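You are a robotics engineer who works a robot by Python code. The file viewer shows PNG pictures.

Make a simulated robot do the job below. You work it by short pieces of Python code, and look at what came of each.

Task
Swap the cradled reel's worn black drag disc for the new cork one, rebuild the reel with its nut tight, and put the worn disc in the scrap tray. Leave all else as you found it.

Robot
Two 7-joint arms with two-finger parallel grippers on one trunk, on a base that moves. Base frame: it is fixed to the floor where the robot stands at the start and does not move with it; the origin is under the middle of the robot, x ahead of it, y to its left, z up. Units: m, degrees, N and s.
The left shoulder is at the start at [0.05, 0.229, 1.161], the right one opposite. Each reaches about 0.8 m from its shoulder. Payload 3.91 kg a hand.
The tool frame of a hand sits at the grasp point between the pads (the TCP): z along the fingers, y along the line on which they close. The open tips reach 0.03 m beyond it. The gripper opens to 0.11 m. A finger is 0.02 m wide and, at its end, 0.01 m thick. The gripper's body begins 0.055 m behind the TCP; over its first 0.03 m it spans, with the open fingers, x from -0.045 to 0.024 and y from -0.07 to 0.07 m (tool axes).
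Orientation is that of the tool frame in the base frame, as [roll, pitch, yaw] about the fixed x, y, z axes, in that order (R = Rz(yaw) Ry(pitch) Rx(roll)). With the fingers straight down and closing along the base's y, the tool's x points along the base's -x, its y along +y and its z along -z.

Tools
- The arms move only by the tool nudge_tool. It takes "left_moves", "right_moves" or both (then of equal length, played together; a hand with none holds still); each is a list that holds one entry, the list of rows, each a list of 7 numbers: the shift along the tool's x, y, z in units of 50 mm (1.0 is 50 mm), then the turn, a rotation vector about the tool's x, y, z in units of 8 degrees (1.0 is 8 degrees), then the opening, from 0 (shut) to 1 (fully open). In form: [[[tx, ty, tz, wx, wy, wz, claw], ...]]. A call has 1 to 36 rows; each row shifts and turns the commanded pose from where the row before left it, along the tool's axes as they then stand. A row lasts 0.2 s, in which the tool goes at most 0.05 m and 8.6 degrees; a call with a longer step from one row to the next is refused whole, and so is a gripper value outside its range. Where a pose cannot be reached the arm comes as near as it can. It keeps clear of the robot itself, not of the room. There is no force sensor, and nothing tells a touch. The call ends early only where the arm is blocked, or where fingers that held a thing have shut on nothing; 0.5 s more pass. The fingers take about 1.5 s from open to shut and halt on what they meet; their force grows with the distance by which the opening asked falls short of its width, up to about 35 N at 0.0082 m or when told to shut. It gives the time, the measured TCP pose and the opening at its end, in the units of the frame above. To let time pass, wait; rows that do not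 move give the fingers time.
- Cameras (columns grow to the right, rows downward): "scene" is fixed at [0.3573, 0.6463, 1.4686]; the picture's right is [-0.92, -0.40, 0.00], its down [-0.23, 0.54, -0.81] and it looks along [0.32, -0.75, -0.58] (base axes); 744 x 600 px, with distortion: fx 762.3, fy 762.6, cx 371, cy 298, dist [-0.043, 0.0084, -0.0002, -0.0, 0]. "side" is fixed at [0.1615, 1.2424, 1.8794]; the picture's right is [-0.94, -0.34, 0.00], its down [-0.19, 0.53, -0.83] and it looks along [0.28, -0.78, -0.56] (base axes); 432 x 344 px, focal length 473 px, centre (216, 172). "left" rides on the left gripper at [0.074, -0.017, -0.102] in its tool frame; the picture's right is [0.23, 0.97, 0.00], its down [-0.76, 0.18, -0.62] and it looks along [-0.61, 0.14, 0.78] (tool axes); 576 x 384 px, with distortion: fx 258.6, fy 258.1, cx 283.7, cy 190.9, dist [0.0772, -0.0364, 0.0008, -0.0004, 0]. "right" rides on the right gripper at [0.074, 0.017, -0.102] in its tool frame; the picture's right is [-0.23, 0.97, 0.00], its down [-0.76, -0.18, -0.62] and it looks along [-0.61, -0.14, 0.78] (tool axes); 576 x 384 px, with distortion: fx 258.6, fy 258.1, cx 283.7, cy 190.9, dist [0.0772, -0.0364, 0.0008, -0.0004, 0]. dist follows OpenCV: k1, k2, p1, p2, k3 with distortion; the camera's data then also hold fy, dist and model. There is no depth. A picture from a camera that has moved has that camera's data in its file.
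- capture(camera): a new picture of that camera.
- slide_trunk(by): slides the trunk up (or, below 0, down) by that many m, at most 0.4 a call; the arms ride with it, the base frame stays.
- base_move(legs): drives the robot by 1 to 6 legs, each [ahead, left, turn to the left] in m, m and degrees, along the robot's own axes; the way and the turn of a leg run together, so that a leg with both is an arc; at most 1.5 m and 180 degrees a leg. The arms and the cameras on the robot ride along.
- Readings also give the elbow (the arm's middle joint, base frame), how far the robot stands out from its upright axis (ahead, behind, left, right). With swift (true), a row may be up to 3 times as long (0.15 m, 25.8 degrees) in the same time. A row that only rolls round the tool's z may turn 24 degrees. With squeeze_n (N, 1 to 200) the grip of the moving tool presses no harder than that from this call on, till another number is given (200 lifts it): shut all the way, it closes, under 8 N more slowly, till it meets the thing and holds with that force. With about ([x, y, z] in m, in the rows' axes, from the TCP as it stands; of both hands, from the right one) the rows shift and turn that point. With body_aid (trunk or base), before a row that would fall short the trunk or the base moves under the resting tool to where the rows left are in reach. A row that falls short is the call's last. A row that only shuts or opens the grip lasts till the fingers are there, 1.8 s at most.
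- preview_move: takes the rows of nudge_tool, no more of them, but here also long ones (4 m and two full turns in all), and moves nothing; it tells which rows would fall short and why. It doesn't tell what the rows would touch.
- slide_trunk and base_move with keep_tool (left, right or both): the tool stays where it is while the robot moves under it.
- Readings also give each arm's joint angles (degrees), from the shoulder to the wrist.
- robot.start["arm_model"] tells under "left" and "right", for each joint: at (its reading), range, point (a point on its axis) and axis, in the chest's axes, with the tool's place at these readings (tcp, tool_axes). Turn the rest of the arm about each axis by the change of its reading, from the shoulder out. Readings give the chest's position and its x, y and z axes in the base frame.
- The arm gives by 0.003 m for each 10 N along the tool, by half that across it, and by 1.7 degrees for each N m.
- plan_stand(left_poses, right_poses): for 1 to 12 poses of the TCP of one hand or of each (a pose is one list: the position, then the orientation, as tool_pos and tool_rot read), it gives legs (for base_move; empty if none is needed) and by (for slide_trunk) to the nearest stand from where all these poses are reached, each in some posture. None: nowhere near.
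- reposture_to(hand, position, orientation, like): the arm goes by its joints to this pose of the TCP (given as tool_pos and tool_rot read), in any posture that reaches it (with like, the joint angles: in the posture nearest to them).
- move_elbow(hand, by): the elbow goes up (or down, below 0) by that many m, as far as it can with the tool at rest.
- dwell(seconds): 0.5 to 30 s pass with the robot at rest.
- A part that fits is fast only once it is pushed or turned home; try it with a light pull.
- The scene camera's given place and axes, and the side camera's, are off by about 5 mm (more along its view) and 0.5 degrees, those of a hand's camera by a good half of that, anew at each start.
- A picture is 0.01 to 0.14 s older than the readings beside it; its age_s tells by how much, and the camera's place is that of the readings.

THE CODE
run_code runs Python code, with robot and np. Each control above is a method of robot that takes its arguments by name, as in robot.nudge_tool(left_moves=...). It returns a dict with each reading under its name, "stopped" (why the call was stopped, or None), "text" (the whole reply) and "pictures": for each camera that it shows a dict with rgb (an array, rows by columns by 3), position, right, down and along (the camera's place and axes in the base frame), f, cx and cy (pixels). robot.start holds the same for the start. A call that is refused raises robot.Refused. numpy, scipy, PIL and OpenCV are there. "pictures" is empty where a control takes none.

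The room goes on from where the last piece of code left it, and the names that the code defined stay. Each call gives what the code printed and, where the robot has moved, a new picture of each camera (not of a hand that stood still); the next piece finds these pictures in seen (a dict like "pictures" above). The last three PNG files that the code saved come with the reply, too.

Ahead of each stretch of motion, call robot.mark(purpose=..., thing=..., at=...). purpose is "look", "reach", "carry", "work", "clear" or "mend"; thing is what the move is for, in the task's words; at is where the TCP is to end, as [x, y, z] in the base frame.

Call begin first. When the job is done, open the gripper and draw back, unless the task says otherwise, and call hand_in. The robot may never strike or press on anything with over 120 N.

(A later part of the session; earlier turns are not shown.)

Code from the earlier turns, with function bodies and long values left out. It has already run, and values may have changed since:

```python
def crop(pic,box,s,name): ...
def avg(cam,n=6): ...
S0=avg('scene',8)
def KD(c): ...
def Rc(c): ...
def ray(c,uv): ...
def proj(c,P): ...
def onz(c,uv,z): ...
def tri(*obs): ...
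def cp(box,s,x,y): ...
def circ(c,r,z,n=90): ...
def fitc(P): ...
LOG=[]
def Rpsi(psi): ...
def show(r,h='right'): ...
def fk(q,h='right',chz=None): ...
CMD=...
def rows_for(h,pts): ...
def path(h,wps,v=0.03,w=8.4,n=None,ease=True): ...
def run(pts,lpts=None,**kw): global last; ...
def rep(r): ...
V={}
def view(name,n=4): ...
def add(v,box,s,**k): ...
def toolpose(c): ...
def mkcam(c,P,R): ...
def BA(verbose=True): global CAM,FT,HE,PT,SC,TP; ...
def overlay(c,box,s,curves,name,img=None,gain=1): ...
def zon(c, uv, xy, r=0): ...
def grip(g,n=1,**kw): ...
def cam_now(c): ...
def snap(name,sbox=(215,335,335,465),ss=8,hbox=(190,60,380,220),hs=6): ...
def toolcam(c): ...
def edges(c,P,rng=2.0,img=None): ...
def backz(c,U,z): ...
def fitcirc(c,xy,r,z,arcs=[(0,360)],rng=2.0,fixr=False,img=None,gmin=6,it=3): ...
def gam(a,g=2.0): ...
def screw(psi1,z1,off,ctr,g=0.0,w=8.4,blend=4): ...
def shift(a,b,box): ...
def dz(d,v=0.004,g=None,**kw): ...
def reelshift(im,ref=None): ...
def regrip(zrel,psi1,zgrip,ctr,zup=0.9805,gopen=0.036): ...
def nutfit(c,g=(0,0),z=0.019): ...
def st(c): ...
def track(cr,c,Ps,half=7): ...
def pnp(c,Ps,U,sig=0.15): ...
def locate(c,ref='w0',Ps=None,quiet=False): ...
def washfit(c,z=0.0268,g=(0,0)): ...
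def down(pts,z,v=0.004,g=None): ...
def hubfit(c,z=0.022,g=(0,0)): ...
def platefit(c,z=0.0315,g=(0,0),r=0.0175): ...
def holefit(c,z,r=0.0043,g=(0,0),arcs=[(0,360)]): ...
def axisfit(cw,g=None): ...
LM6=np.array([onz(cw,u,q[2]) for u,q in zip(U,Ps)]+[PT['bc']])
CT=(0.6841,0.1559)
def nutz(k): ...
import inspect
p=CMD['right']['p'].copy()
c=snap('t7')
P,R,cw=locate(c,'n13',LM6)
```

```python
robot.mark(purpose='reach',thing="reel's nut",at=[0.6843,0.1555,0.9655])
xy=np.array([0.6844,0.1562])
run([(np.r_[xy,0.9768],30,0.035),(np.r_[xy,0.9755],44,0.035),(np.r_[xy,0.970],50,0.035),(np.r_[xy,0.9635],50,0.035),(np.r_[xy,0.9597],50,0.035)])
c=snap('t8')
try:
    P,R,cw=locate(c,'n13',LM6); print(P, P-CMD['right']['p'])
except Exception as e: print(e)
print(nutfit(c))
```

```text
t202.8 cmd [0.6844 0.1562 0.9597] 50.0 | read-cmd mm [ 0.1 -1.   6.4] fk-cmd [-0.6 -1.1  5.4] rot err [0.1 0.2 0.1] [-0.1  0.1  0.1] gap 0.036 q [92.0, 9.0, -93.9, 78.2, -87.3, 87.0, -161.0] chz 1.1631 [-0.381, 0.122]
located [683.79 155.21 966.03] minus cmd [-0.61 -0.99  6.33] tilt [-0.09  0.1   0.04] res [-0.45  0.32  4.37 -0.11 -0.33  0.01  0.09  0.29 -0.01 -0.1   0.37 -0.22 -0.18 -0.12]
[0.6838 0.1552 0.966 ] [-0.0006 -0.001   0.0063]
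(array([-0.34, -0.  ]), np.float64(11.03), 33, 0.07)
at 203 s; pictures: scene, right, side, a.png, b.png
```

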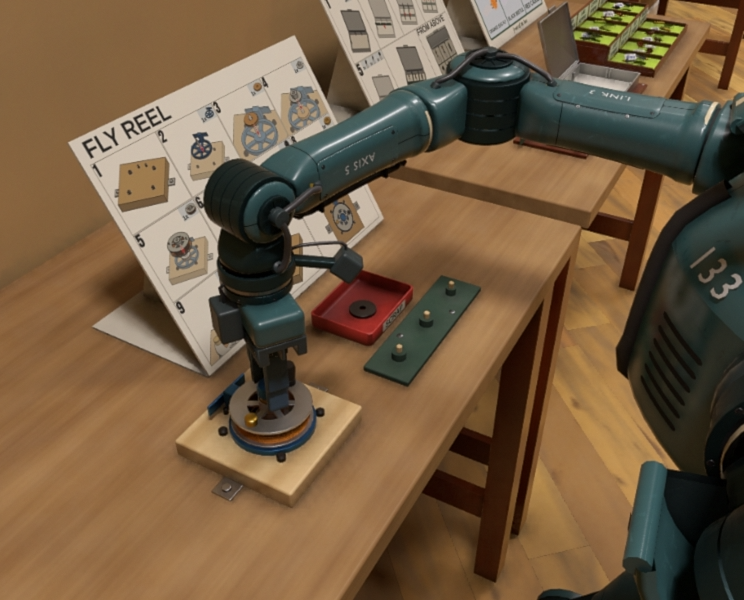

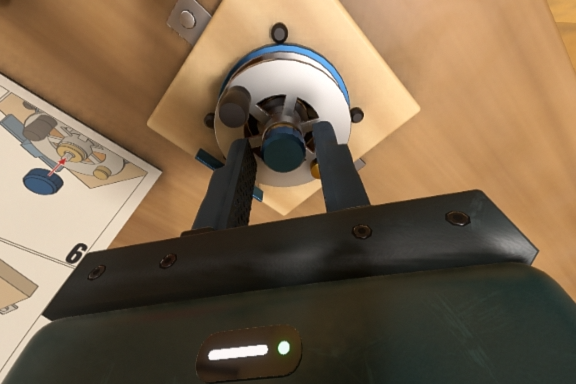

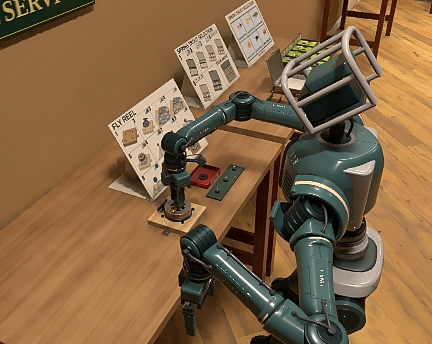

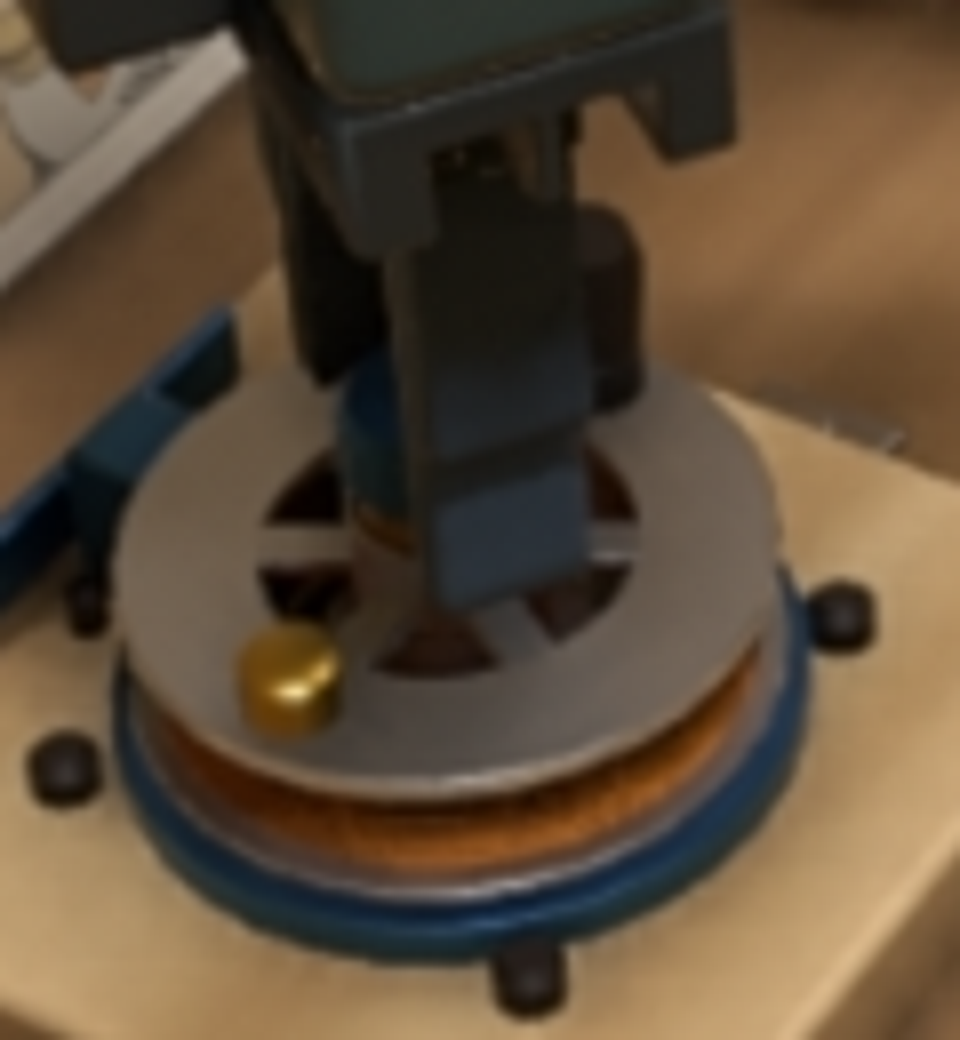

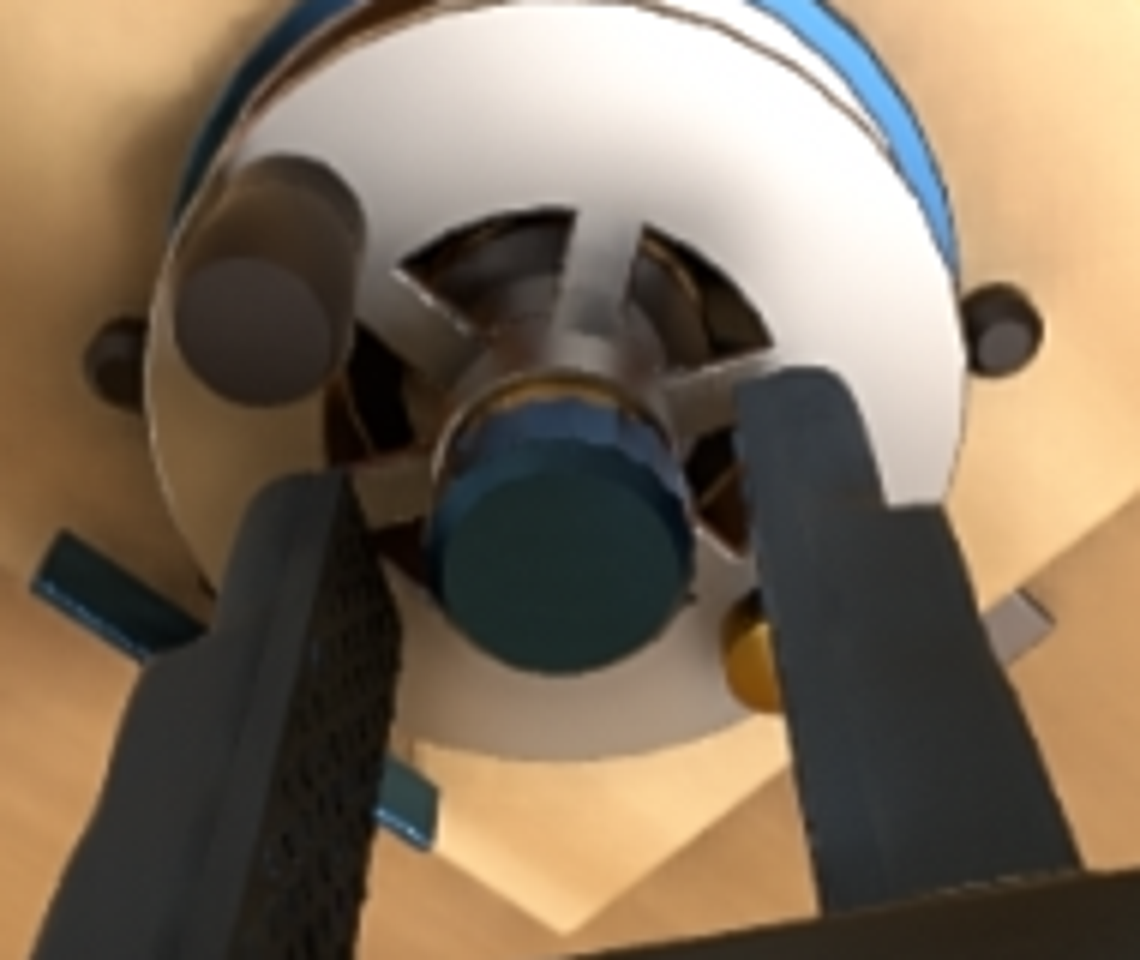

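```python
robot.mark(purpose='work',thing="reel's nut",at=[0.6841,0.1557,0.9655])
CT2=(0.6843,0.1565)
c0=CMD['right']
pts=[(c0['p'].copy(),50,0.0)]*2+screw(-96,0.9588,(-0.0003,0),CT2,w=8.2)
run(pts)
c=snap('t9')
P,R,cw=locate(c); print(P, P-CMD['right']['p'])
print(nutfit(c)); 
try: print(reelshift(c['scene']))
except Exception as e: print(e)
```

```text
t207.5 cmd [0.6846 0.1569 0.9588] -96.0 | read-cmd mm [-0.8 -0.2  6.5] fk-cmd [-1.  -0.4  8.8] rot err [ 0.   0.  -0.1] [ 0.1 -0.  -0.1] gap 0.0236 q [95.1, 8.6, -97.8, 78.2, -83.6, 84.1, -14.9] chz 1.159 [-0.381, 0.122]
located [683.83 156.25 966.14] minus cmd [-0.8  -0.65  7.34] tilt [-0.   -0.   -0.11] res [ 0.07  0.16 -0.34  0.18 -0.02 -0.09 -0.13 -0.03  0.25 -0.22  0.06  0.1 ]
[0.6838 0.1562 0.9661] [-0.0008 -0.0007  0.0073]
(array([-0.33, -0.09]), np.float64(11.16), 40, 0.06)
frame front [-0.13  0.33] right [0.47 0.27] foot [ 0.72 -0.98]
None
at 208 s; pictures: scene, right, side, a.png, b.png
```

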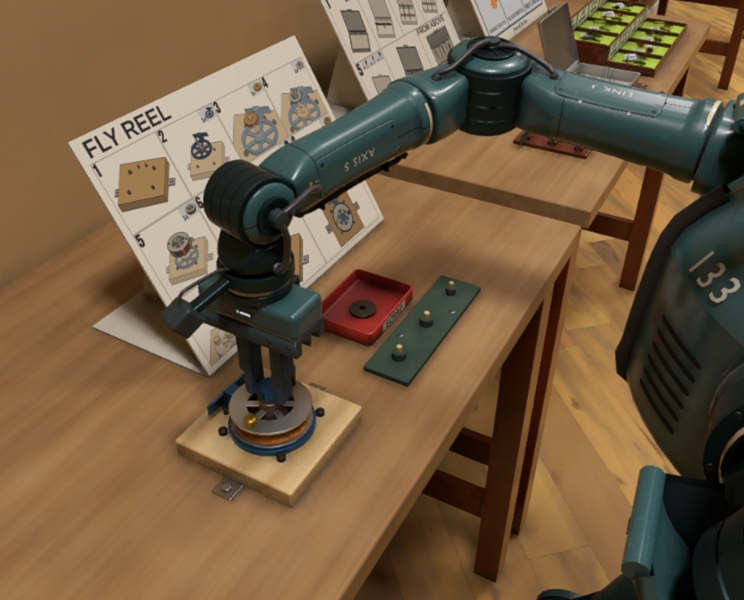

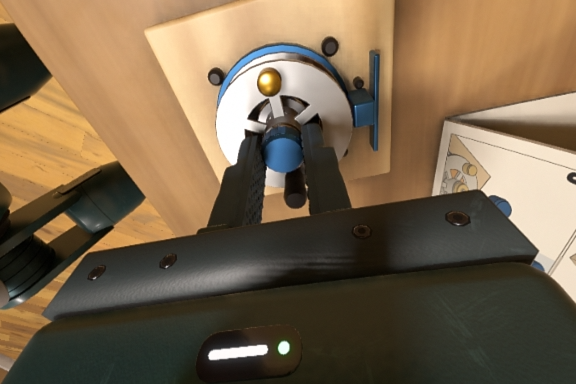

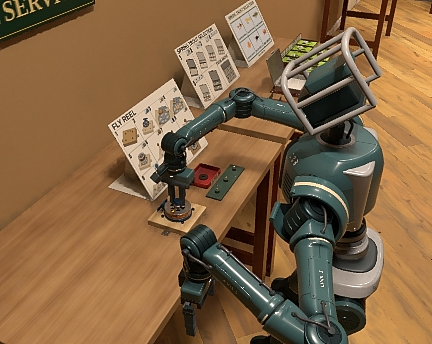

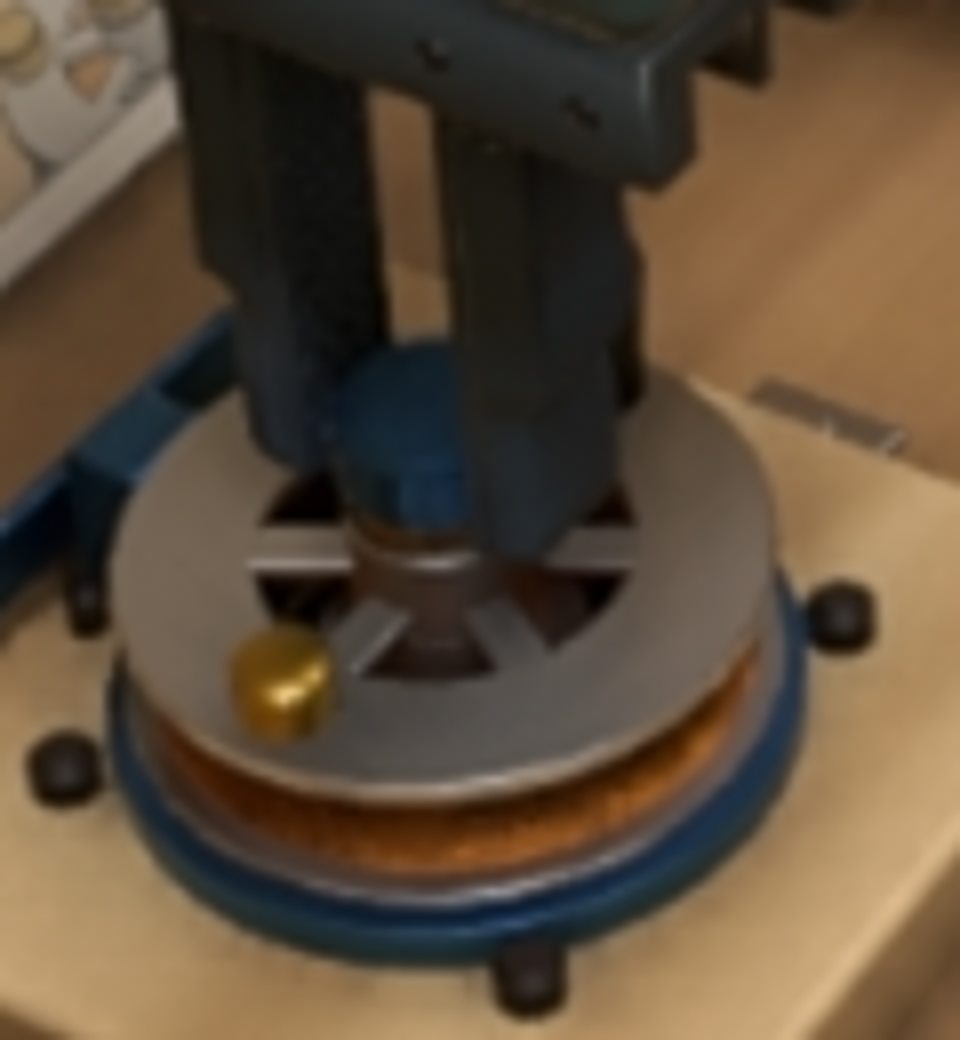

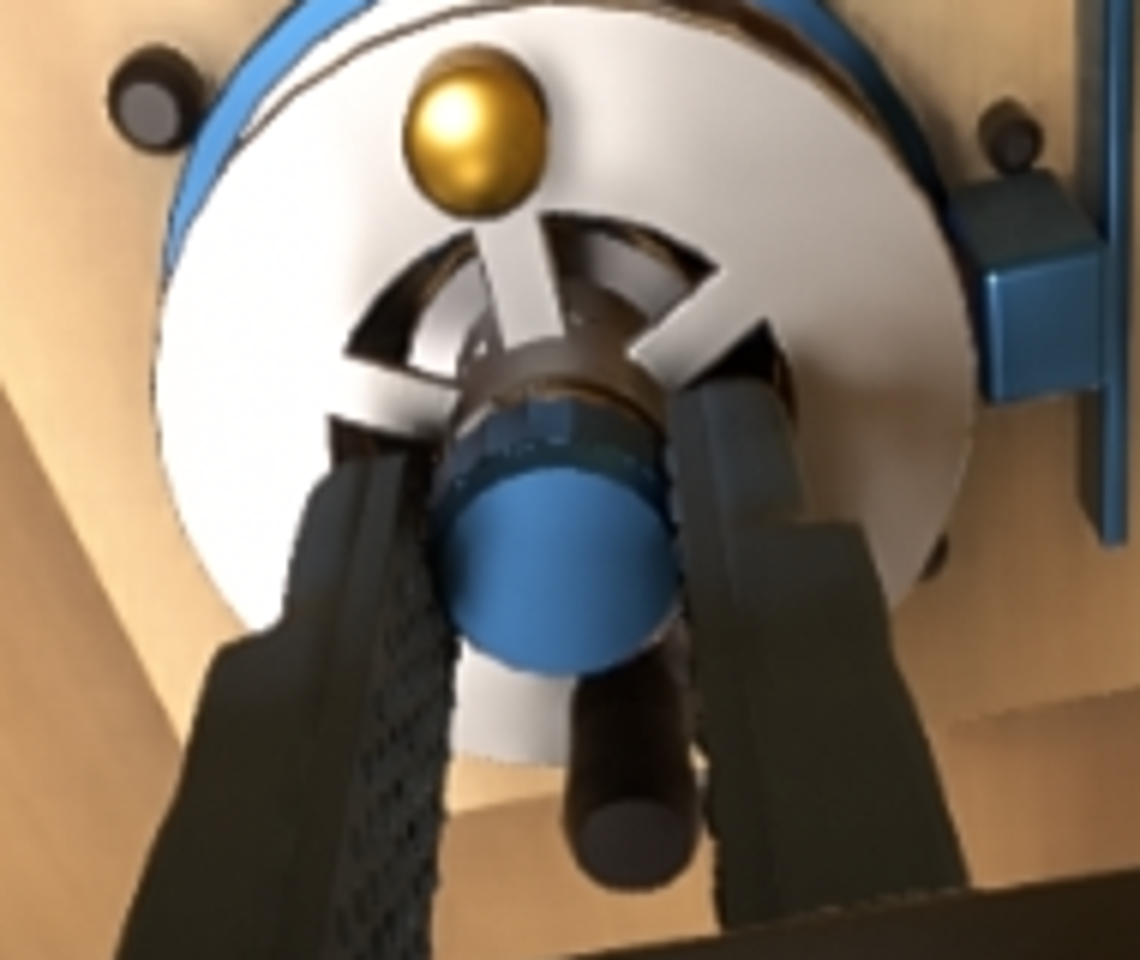

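```python
def yawerr(r): return ((r['right_tool_rot'][2]-(180+CMD['right']['psi']))+180)%360-180
k=0
for s1,z1 in [(-156,0.9586),(-216,0.9584),(-276,0.9582)]:
    r=run(screw(s1,z1,(-0.0003,0),CT2,w=7.6)); k+=1
    c=snap('u%d'%k); reelshift(c['scene']); print('yaw err',round(yawerr(r),2),nutfit(c))
    if yawerr(r)>0.55 or abs(r['right_finger_gap']-0.0236)>0.0004: break
```

```text
t209.5 cmd [0.6849 0.1567 0.9586] -156.0 | read-cmd mm [-1.8 -0.6  8.2] fk-cmd [-1.9 -0.7  9.4] rot err [0.3 0.3 0.6] [0.4 0.3 0.6] gap 0.0237 q [96.0, 8.7, -99.0, 78.3, -82.1, 83.1, 44.1] chz 1.1591 [-0.381, 0.122]
frame front [-1.31  0.3 ] right [-0.56  0.21] foot [ 0.02 -0.81]
yaw err 0.6 (array([ 1.82, -0.18]), np.float64(11.0), 39, 0.05)
at 209 s; pictures: scene, right, side, a.png, b.png
```

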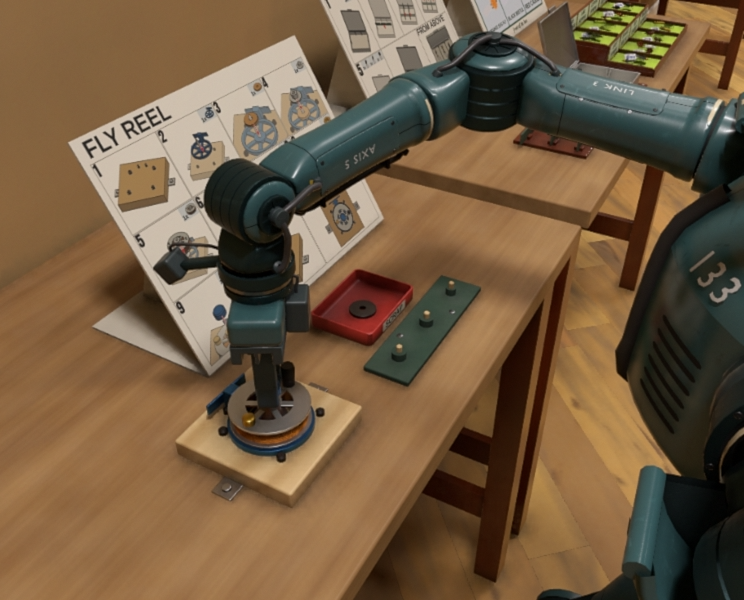

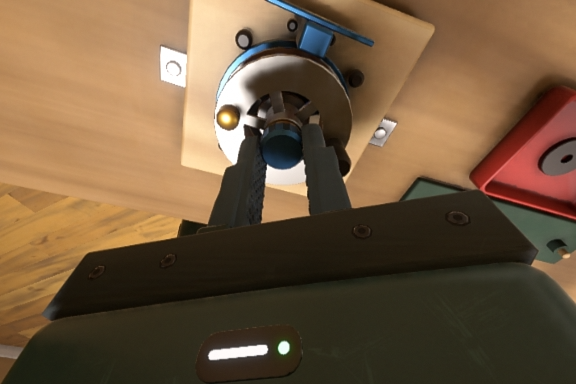

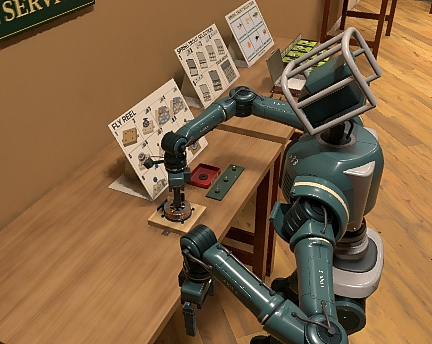

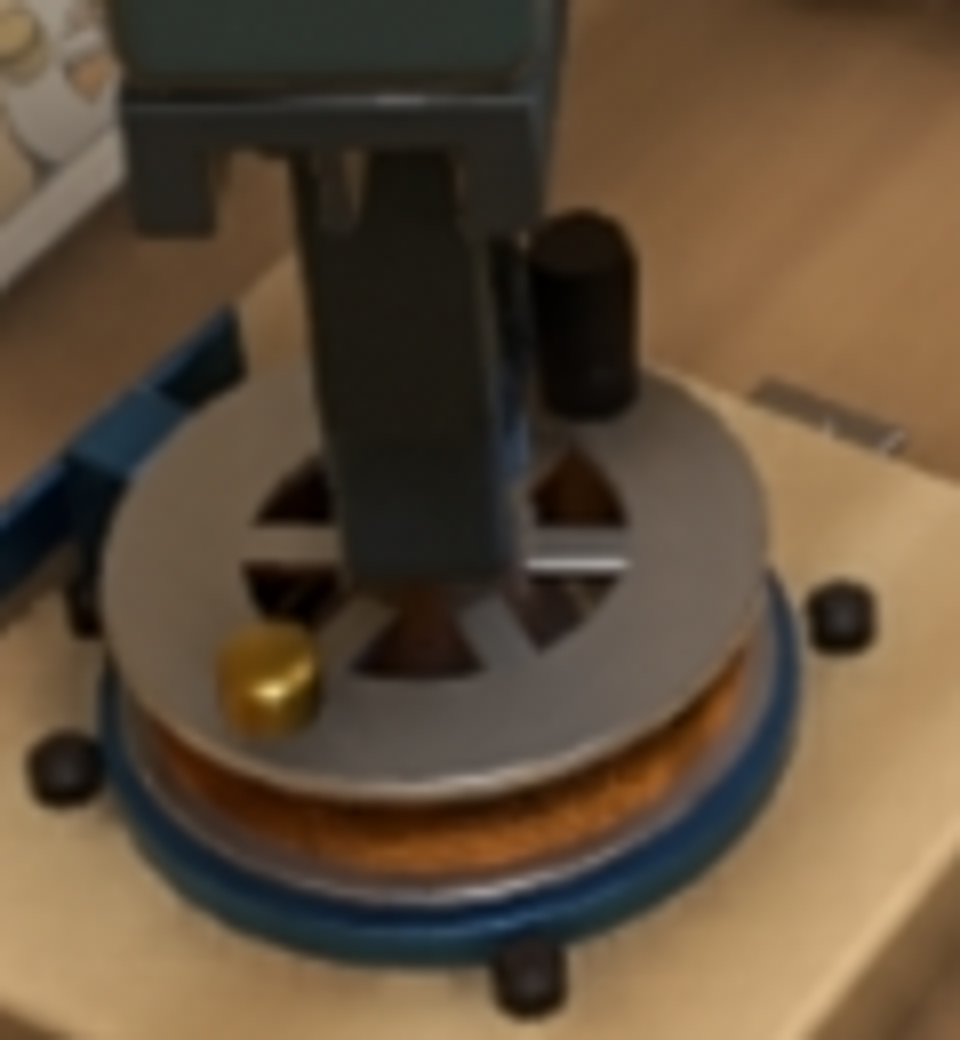

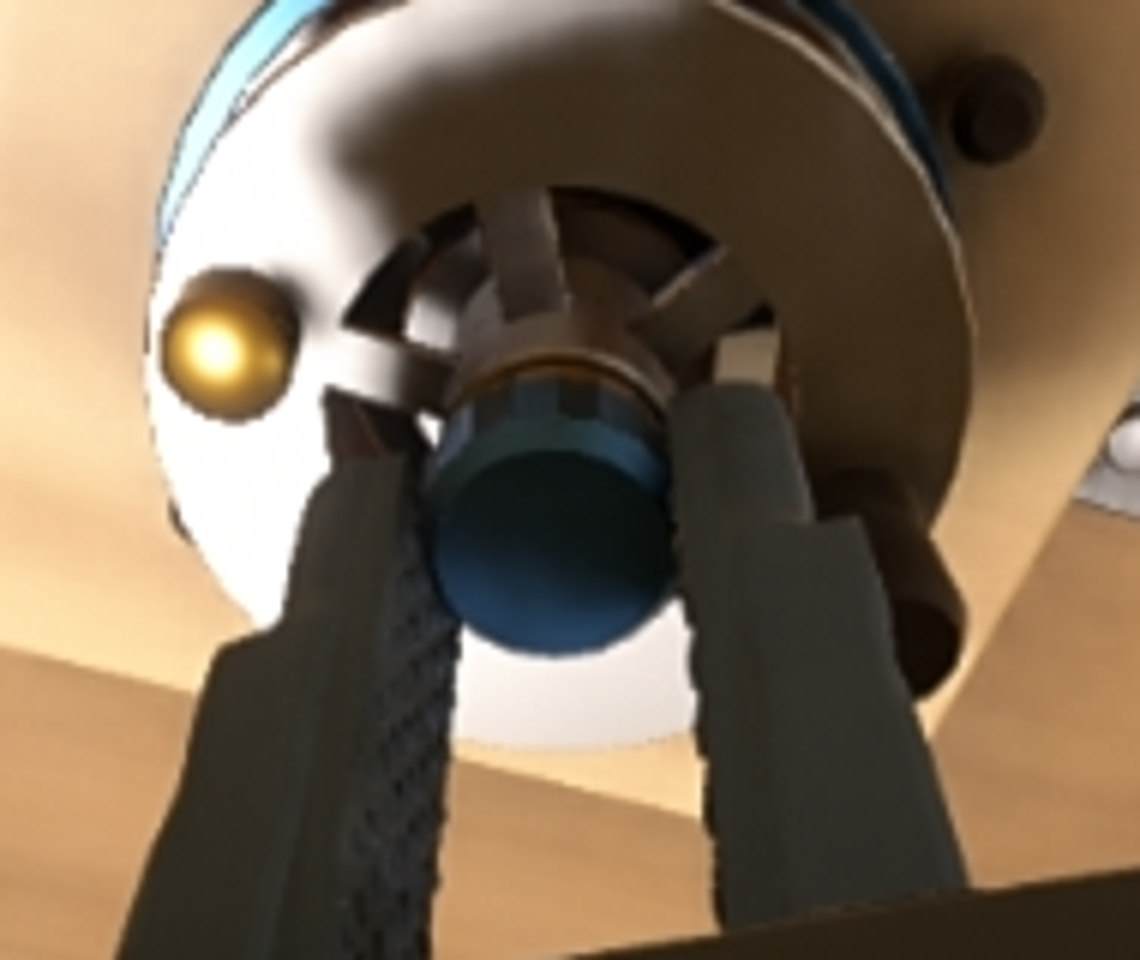

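```python
import cv2
from PIL import Image, ImageDraw
def unwrap(k):
    c=V[k]; tc=toolcam(c)
    # choose z so the top circle radius is 11.0
    z=0.019
    for _ in range(2):
        xy,r,n,e=nutfit(c,z=z); z=(z+0.102)*11.05/r-0.102
    xy,r,n,e=nutfit(c,z=z)
    t=np.radians(np.arange(-70,70.01,0.125)); zz=z+np.linspace(-0.0,0.016,100)[::-1]
    T,Z=np.meshgrid(t,zz); P=np.c_[xy[0]*1e-3+0.0125*np.cos(T.ravel()),xy[1]*1e-3+0.0125*np.sin(T.ravel()),Z.ravel()]
    U=proj(tc,P).reshape(*T.shape,2).astype(np.float32)
    im=cv2.remap(np.asarray(c['rgb'],np.float32),U[...,0],U[...,1],cv2.INTER_CUBIC)
    print(k,xy,r,round(z*1e3,1))
    return (255*(np.clip(im,0,255)/255)**0.6).astype(np.uint8)
def sheet(ks):
    ims=[]
    for k in ks:
        im=Image.fromarray(unwrap(k)); d=ImageDraw.Draw(im); d.text((2,2),k,fill=(255,255,0))
        for a in range(-70,71,10): x=(a+70)*8; d.line([(x,92),(x,99)],fill=(255,0,0) if a else (255,255,0))
        ims.append(np.array(im))
    Image.fromarray(np.vstack(ims)).save('a.png')
sheet(['n0','n1','m0','t8','t9','u1'])
```

```text
n0 [-0.22  0.05] 11.06 17.6
n1 [ 0.92 -0.31] 11.05 19.9
m0 [-0.76  0.  ] 11.04 20.1
t8 [-0.46 -0.03] 11.05 19.2
t9 [0.38 0.08] 11.05 17.8
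u1 [ 1.5  -0.24] 11.05 19.6
at 209 s; pictures: a.png
```

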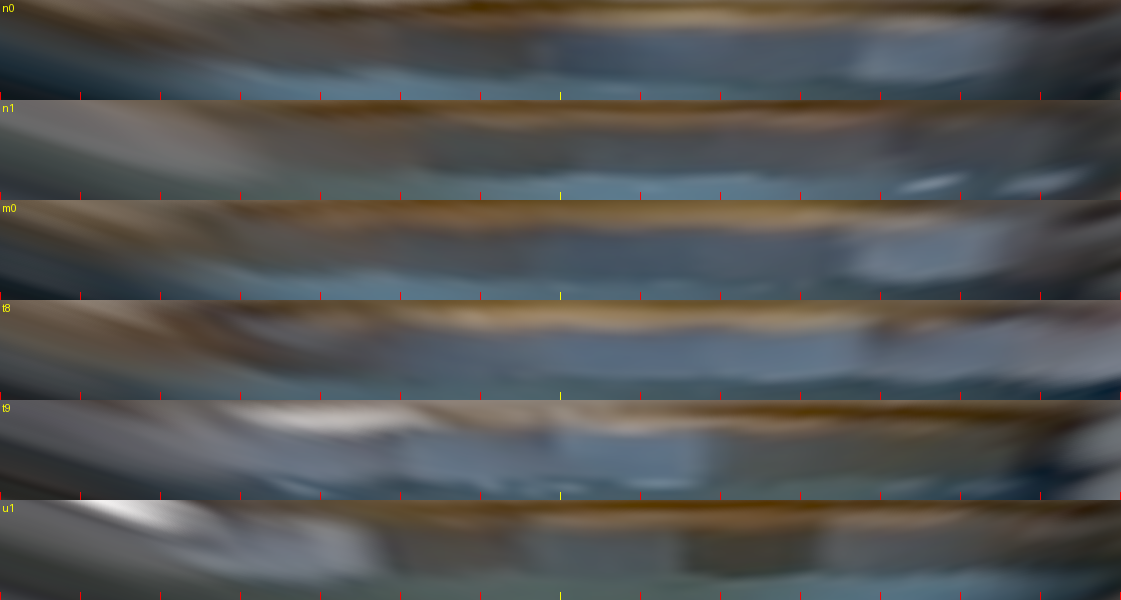

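```python
robot.mark(purpose='work',thing="reel's nut",at=[0.6841,0.1559,0.9655])
r=run(screw(-219,0.9588,(0.0,0),(0.6846,0.1565),w=7.0))
c=snap('u2'); reelshift(c['scene']); print('yaw err',round(yawerr(r),2),nutfit(c))
import shutil; shutil.copy('a.png','c.png')
sheet(['n0','t9','u1','u2'])
```

```text
t211.6 cmd [0.6849 0.1566 0.9588] -219.0 | read-cmd mm [-1.4 -0.3  6.8] fk-cmd [-1.4  0.1  9. ] rot err [ 0.4 -0.   0.4] [0.4 0.1 0.5] gap 0.0248 q [97.4, 8.4, -101.0, 78.3, -80.5, 81.5, 107.1] chz 1.1591 [-0.381, 0.122]
frame front [-1.15  0.32] right [-0.49  0.32] foot [ 0.3  -0.67]
yaw err 0.4 (array([ 0.6 , -0.05]), np.float64(10.92), 39, 0.05)
n0 [-0.22  0.05] 11.06 17.6
t9 [0.38 0.08] 11.05 17.8
u1 [ 1.5  -0.24] 11.05 19.6
u2 [-0.3  -0.28] 11.05 20.6
at 212 s; pictures: scene, right, side, b.png, c.png, a.png
```

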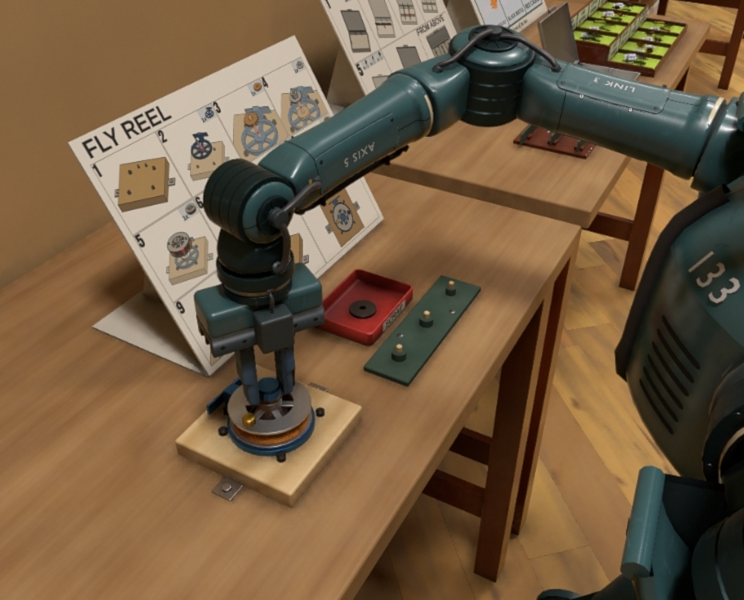

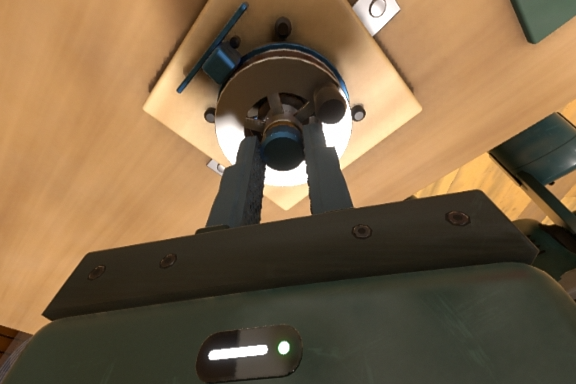

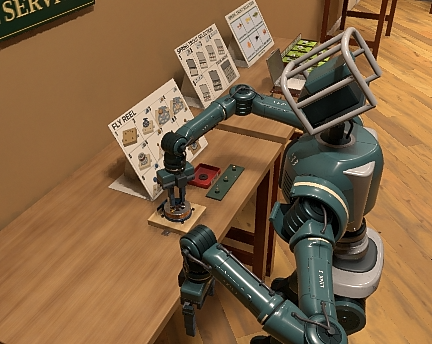

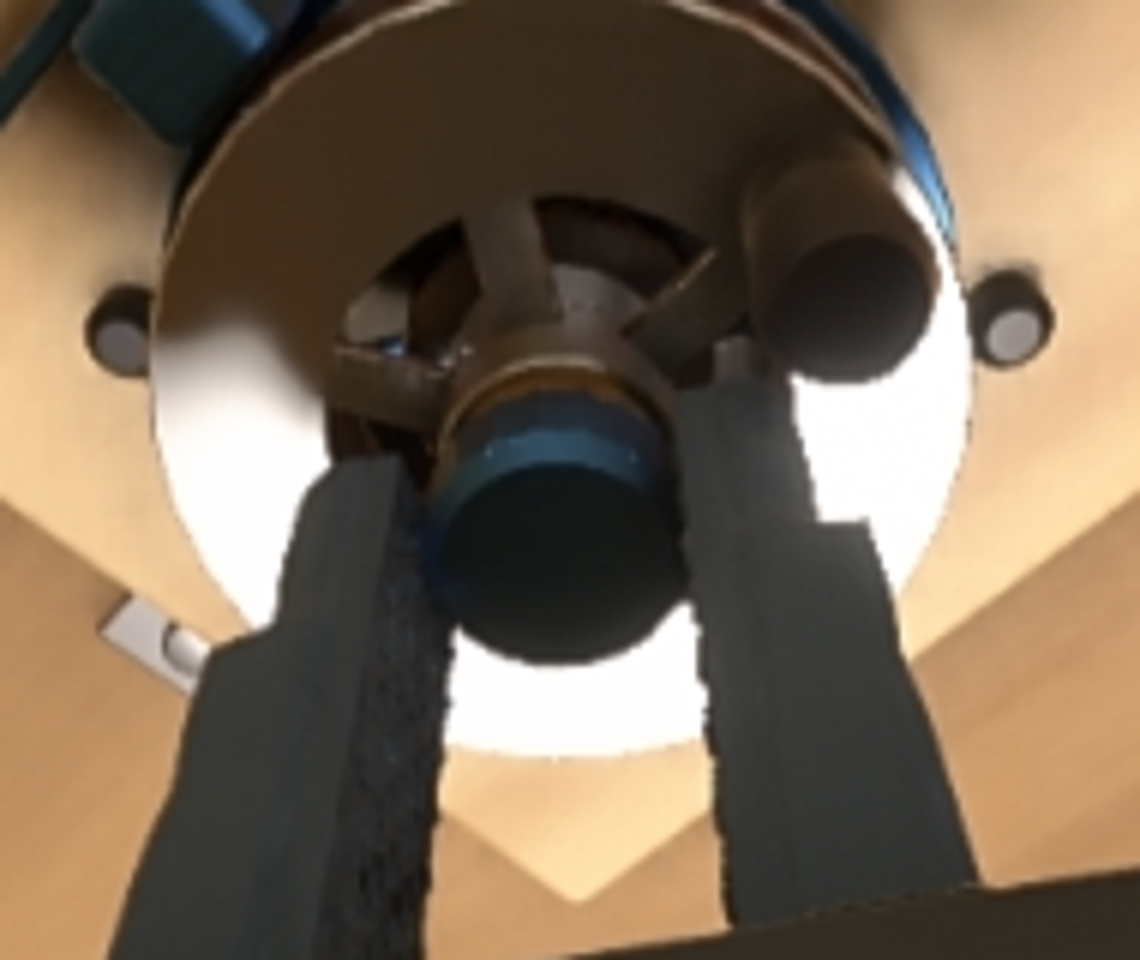

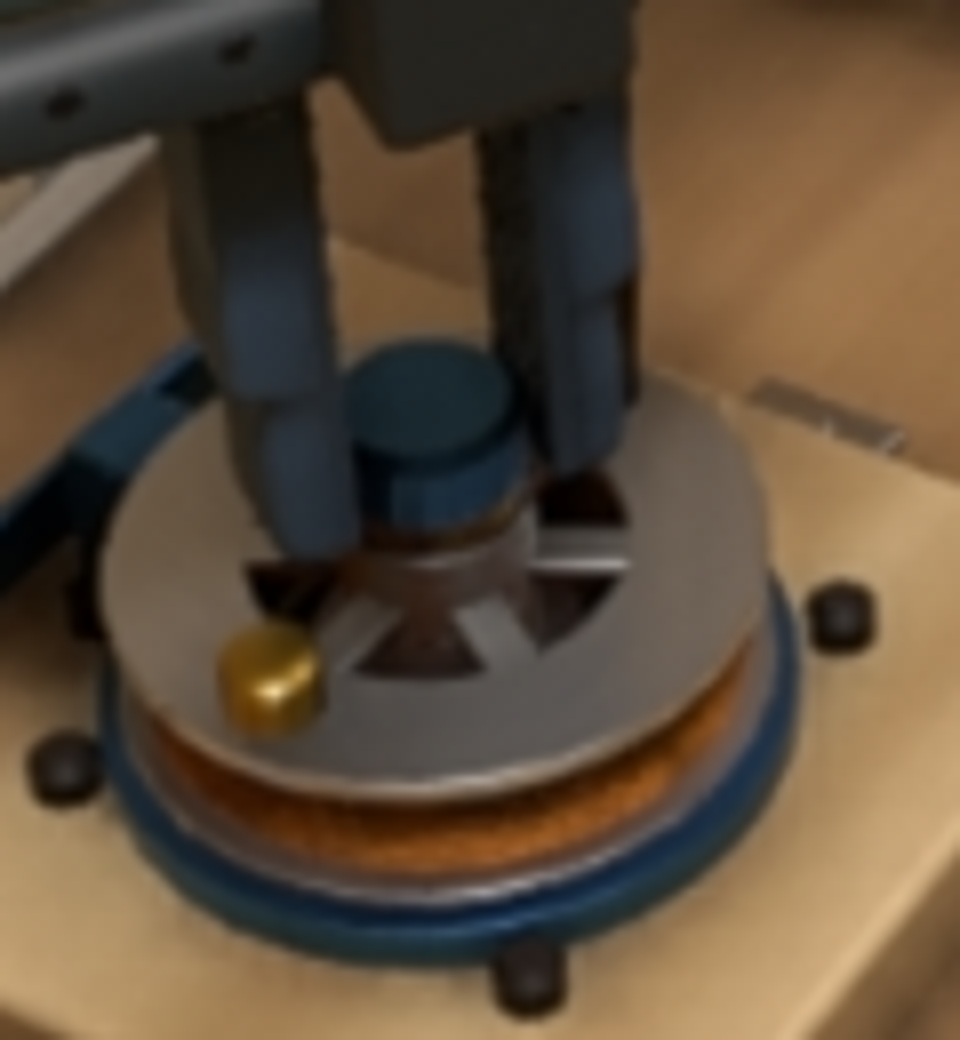

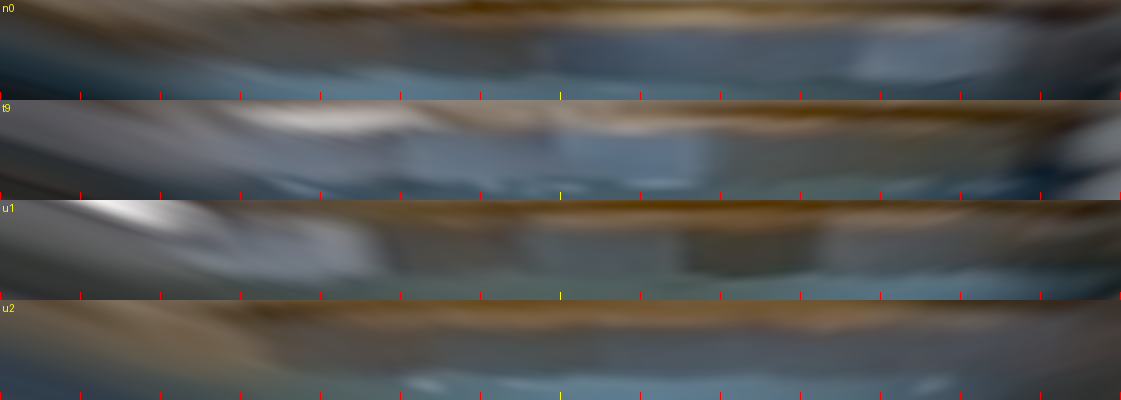

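```python
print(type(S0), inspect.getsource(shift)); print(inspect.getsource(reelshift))
s=avg('scene',10)
A=S0['rgb'] if isinstance(S0,dict) else S0
B=s['rgb']
for nm,b in [('nut',(260,374,278,398)),('nut top',(261,373,277,383)),('nut front',(261,388,279,398)),('hub',(259,400,280,410)),('spool1',(258,412,280,424)),('spool2',(250,428,290,440)),('frame',(250,444,275,460))]:
    print(nm,shift(A,B,b))
box=(245,365,295,425)
def cr(I): return np.array(Image.fromarray(np.clip(I,0,255).astype(np.uint8)).crop(box).resize((600,720),Image.BICUBIC))
Image.fromarray(np.hstack([cr(A),cr(B)])).save('a.png')
```

```text
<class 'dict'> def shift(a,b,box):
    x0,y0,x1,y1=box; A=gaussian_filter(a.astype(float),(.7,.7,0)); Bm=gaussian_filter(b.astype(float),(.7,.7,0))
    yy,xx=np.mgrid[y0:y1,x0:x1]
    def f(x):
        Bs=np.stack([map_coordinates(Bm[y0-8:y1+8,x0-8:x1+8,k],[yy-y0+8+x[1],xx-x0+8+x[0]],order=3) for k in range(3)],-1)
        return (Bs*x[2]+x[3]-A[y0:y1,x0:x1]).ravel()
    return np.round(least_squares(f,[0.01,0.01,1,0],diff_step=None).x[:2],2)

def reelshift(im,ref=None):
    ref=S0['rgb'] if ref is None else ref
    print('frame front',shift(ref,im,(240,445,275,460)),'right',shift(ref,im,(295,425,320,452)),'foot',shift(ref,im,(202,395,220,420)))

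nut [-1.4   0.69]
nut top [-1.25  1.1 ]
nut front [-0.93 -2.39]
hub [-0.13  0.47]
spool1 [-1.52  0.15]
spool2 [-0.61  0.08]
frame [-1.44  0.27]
at 212 s; pictures: a.png
```

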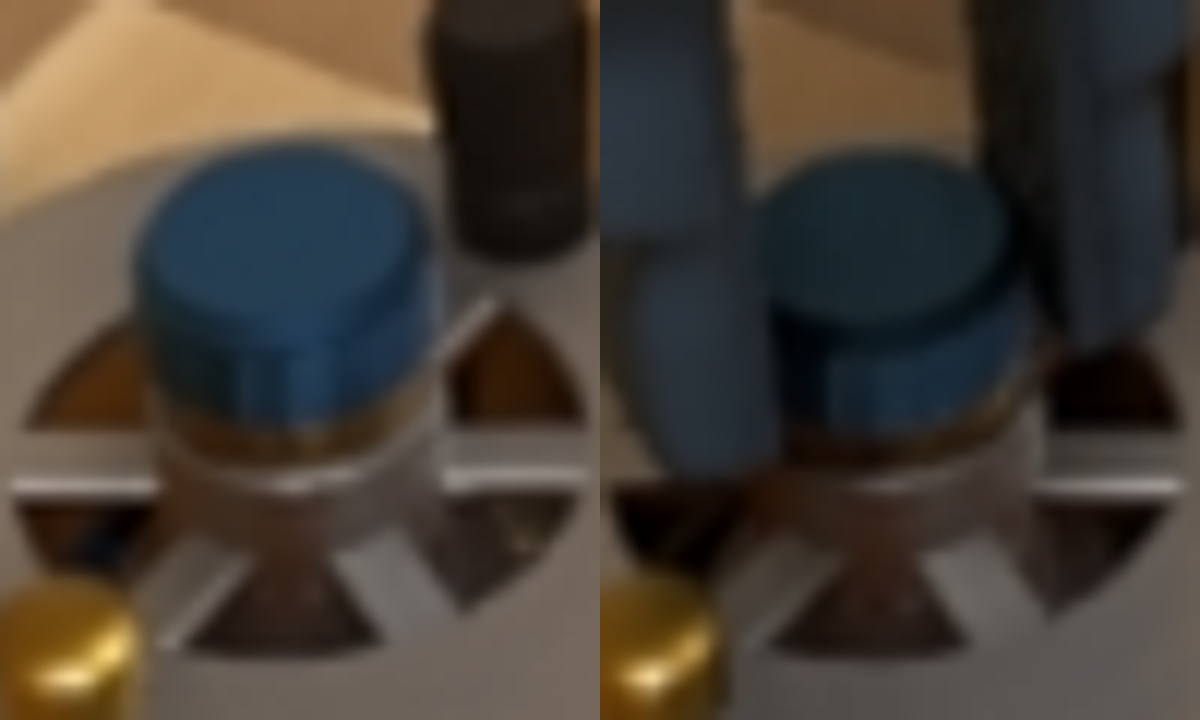

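```python
robot.mark(purpose='clear',thing="reel's nut",at=[0.57,0.03,1.086])
c0=CMD['right']; p=c0['p'].copy(); s=c0['psi']
pts=[(p.copy(),s,0.031)]
g0=c0['g']; CMD['right']['g']=0.031
pp=path('right',[(p[0],p[1],0.985,s,0.032),(0.672,0.143,1.035,s+8,0.06),(0.57,0.03,1.08,s+39,0.09)],v=0.027)
CMD['right']['g']=g0
pts+=pp
for q in pts: print(np.round(q[0],4),round(float(q[1]),1),round(float(q[2]),3))
pv=robot.preview_move(right_moves=[rows_for('right',pts)]); print(pv['text'][:400])
```

```text
[0.6849 0.1566 0.9588] -219.0 0.031
[0.6849 0.1566 0.9858] -219.0 0.032
[0.681  0.1525 1.012 ] -216.3 0.044
[0.6718 0.1428 1.0353] -210.9 0.06
[0.6572 0.127  1.0515] -204.7 0.071
[0.6408 0.1089 1.063 ] -199.1 0.078
[0.6236 0.0898 1.071 ] -193.9 0.084
[0.6059 0.0701 1.0762] -189.1 0.087
[0.588  0.0501 1.0791] -184.5 0.089
[0.57 0.03 1.08] -180.0 0.09
every row is in reach
at 212 s; pictures: scene, side
```

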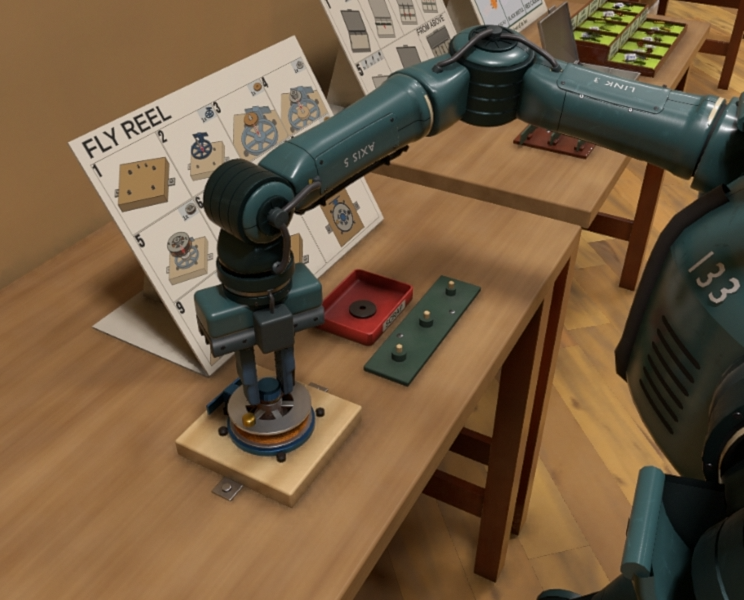

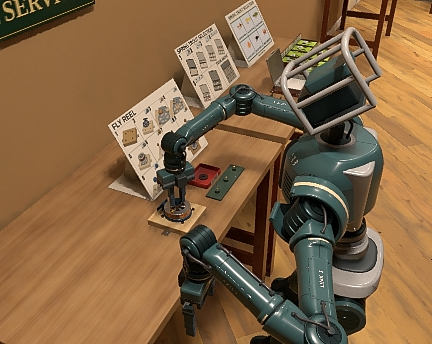

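```python
robot.mark(purpose='clear',thing="reel's nut",at=[0.57,0.03,1.086])
r=run(pts[:1])
assert r['right_finger_gap']>0.029
run(pts[1:])
s=avg('scene',10); B=s['rgb']; reelshift(B)
for nm,b in [('nut',(255,374,283,399)),('nut top',(256,372,282,386)),('spool1',(258,412,280,424)),('spool2',(250,428,290,440))]:
    print(nm,shift(A,B,b))
def cr(I,box,k): return np.array(Image.fromarray(np.clip(I,0,255).astype(np.uint8)).crop(box).resize(((box[2]-box[0])*k,(box[3]-box[1])*k),Image.BICUBIC))
Image.fromarray(np.hstack([cr(A,(200,345,335,475),5),cr(B,(200,345,335,475),5)])).save('a.png')
Image.fromarray(np.hstack([cr(A,(60,20,600,520),1),cr(B,(60,20,600,520),1)])).save('b.png')
```

```text
t212.2 cmd [0.6849 0.1566 0.9588] -219.0 | read-cmd mm [-1.7 -1.8  6.8] fk-cmd [-1.3 -1.5  8. ] rot err [ 0.  -0.3 -0.2] [-0.1 -0.2 -0.2] gap 0.0309 q [97.5, 8.4, -101.3, 78.5, -80.8, 81.6, 108.0] chz 1.1591 [-0.381, 0.122]
t214.5 cmd [0.57 0.03 1.08] -180.0 | read-cmd mm [-1.2 -1.4  7. ] fk-cmd [-1.6 -1.7  7.2] rot err [ 0.3 -0.1  0.1] [ 0.2 -0.1  0. ] gap 0.0901 q [109.5, 37.6, -89.4, 115.7, -70.7, 94.2, 79.0] chz 1.1607 [-0.381, 0.122]
frame front [-0.84  0.5 ] right [-0.36  0.5 ] foot [ 0.05 -0.46]
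nut [-0.15  0.53]
nut top [0.11 0.36]
spool1 [-0.6   0.64]
spool2 [-0.28  0.42]
at 215 s; pictures: scene, right, side, a.png, b.png
```

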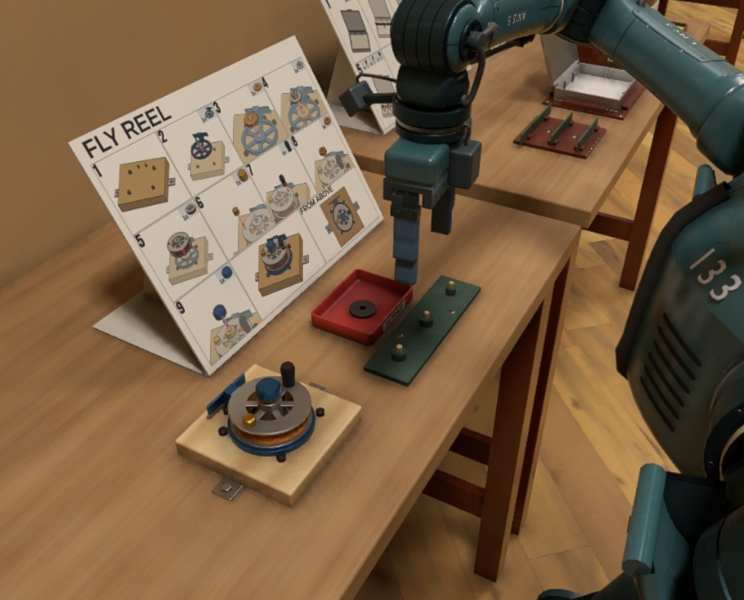

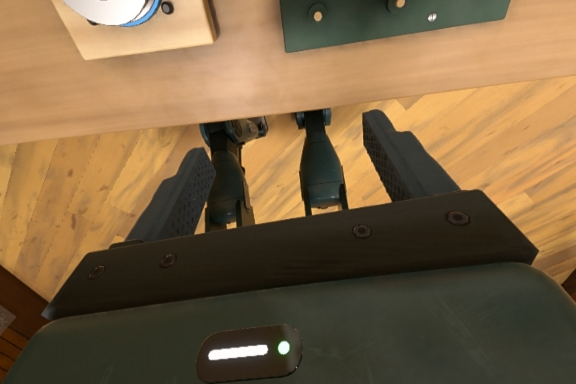

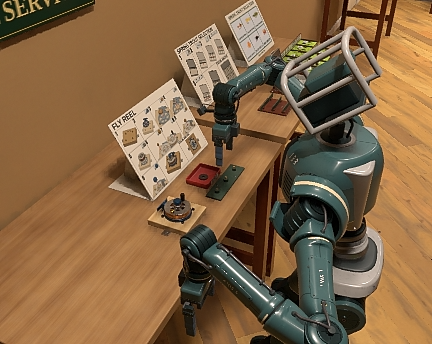

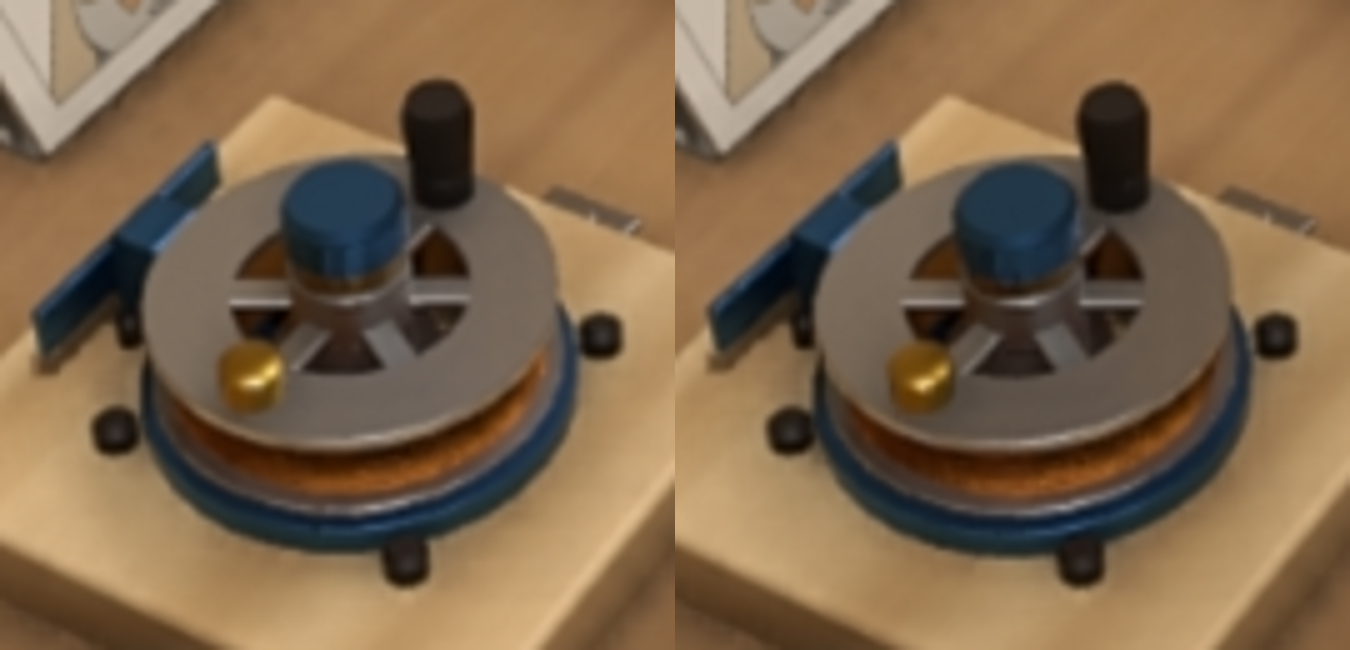

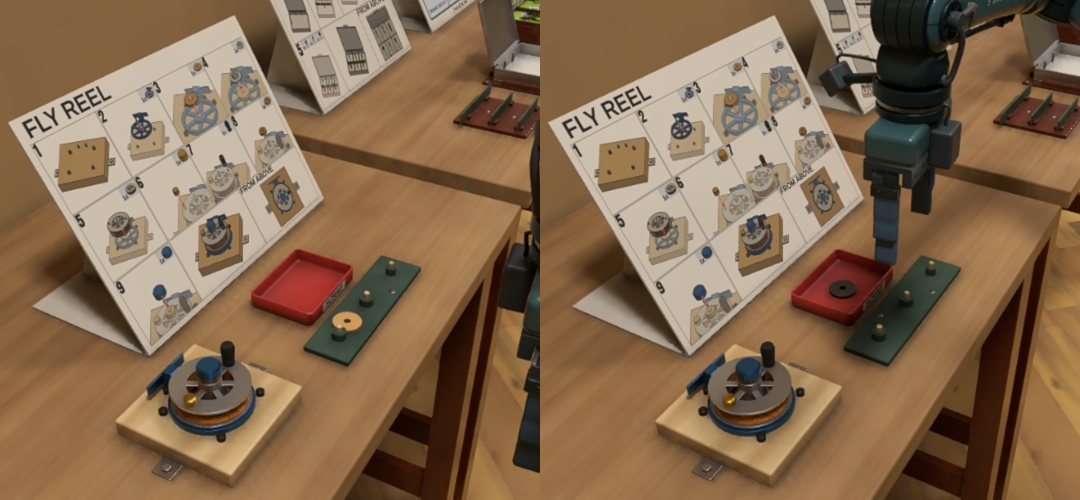

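Request:
hand_in()

```text
Handed in.
```

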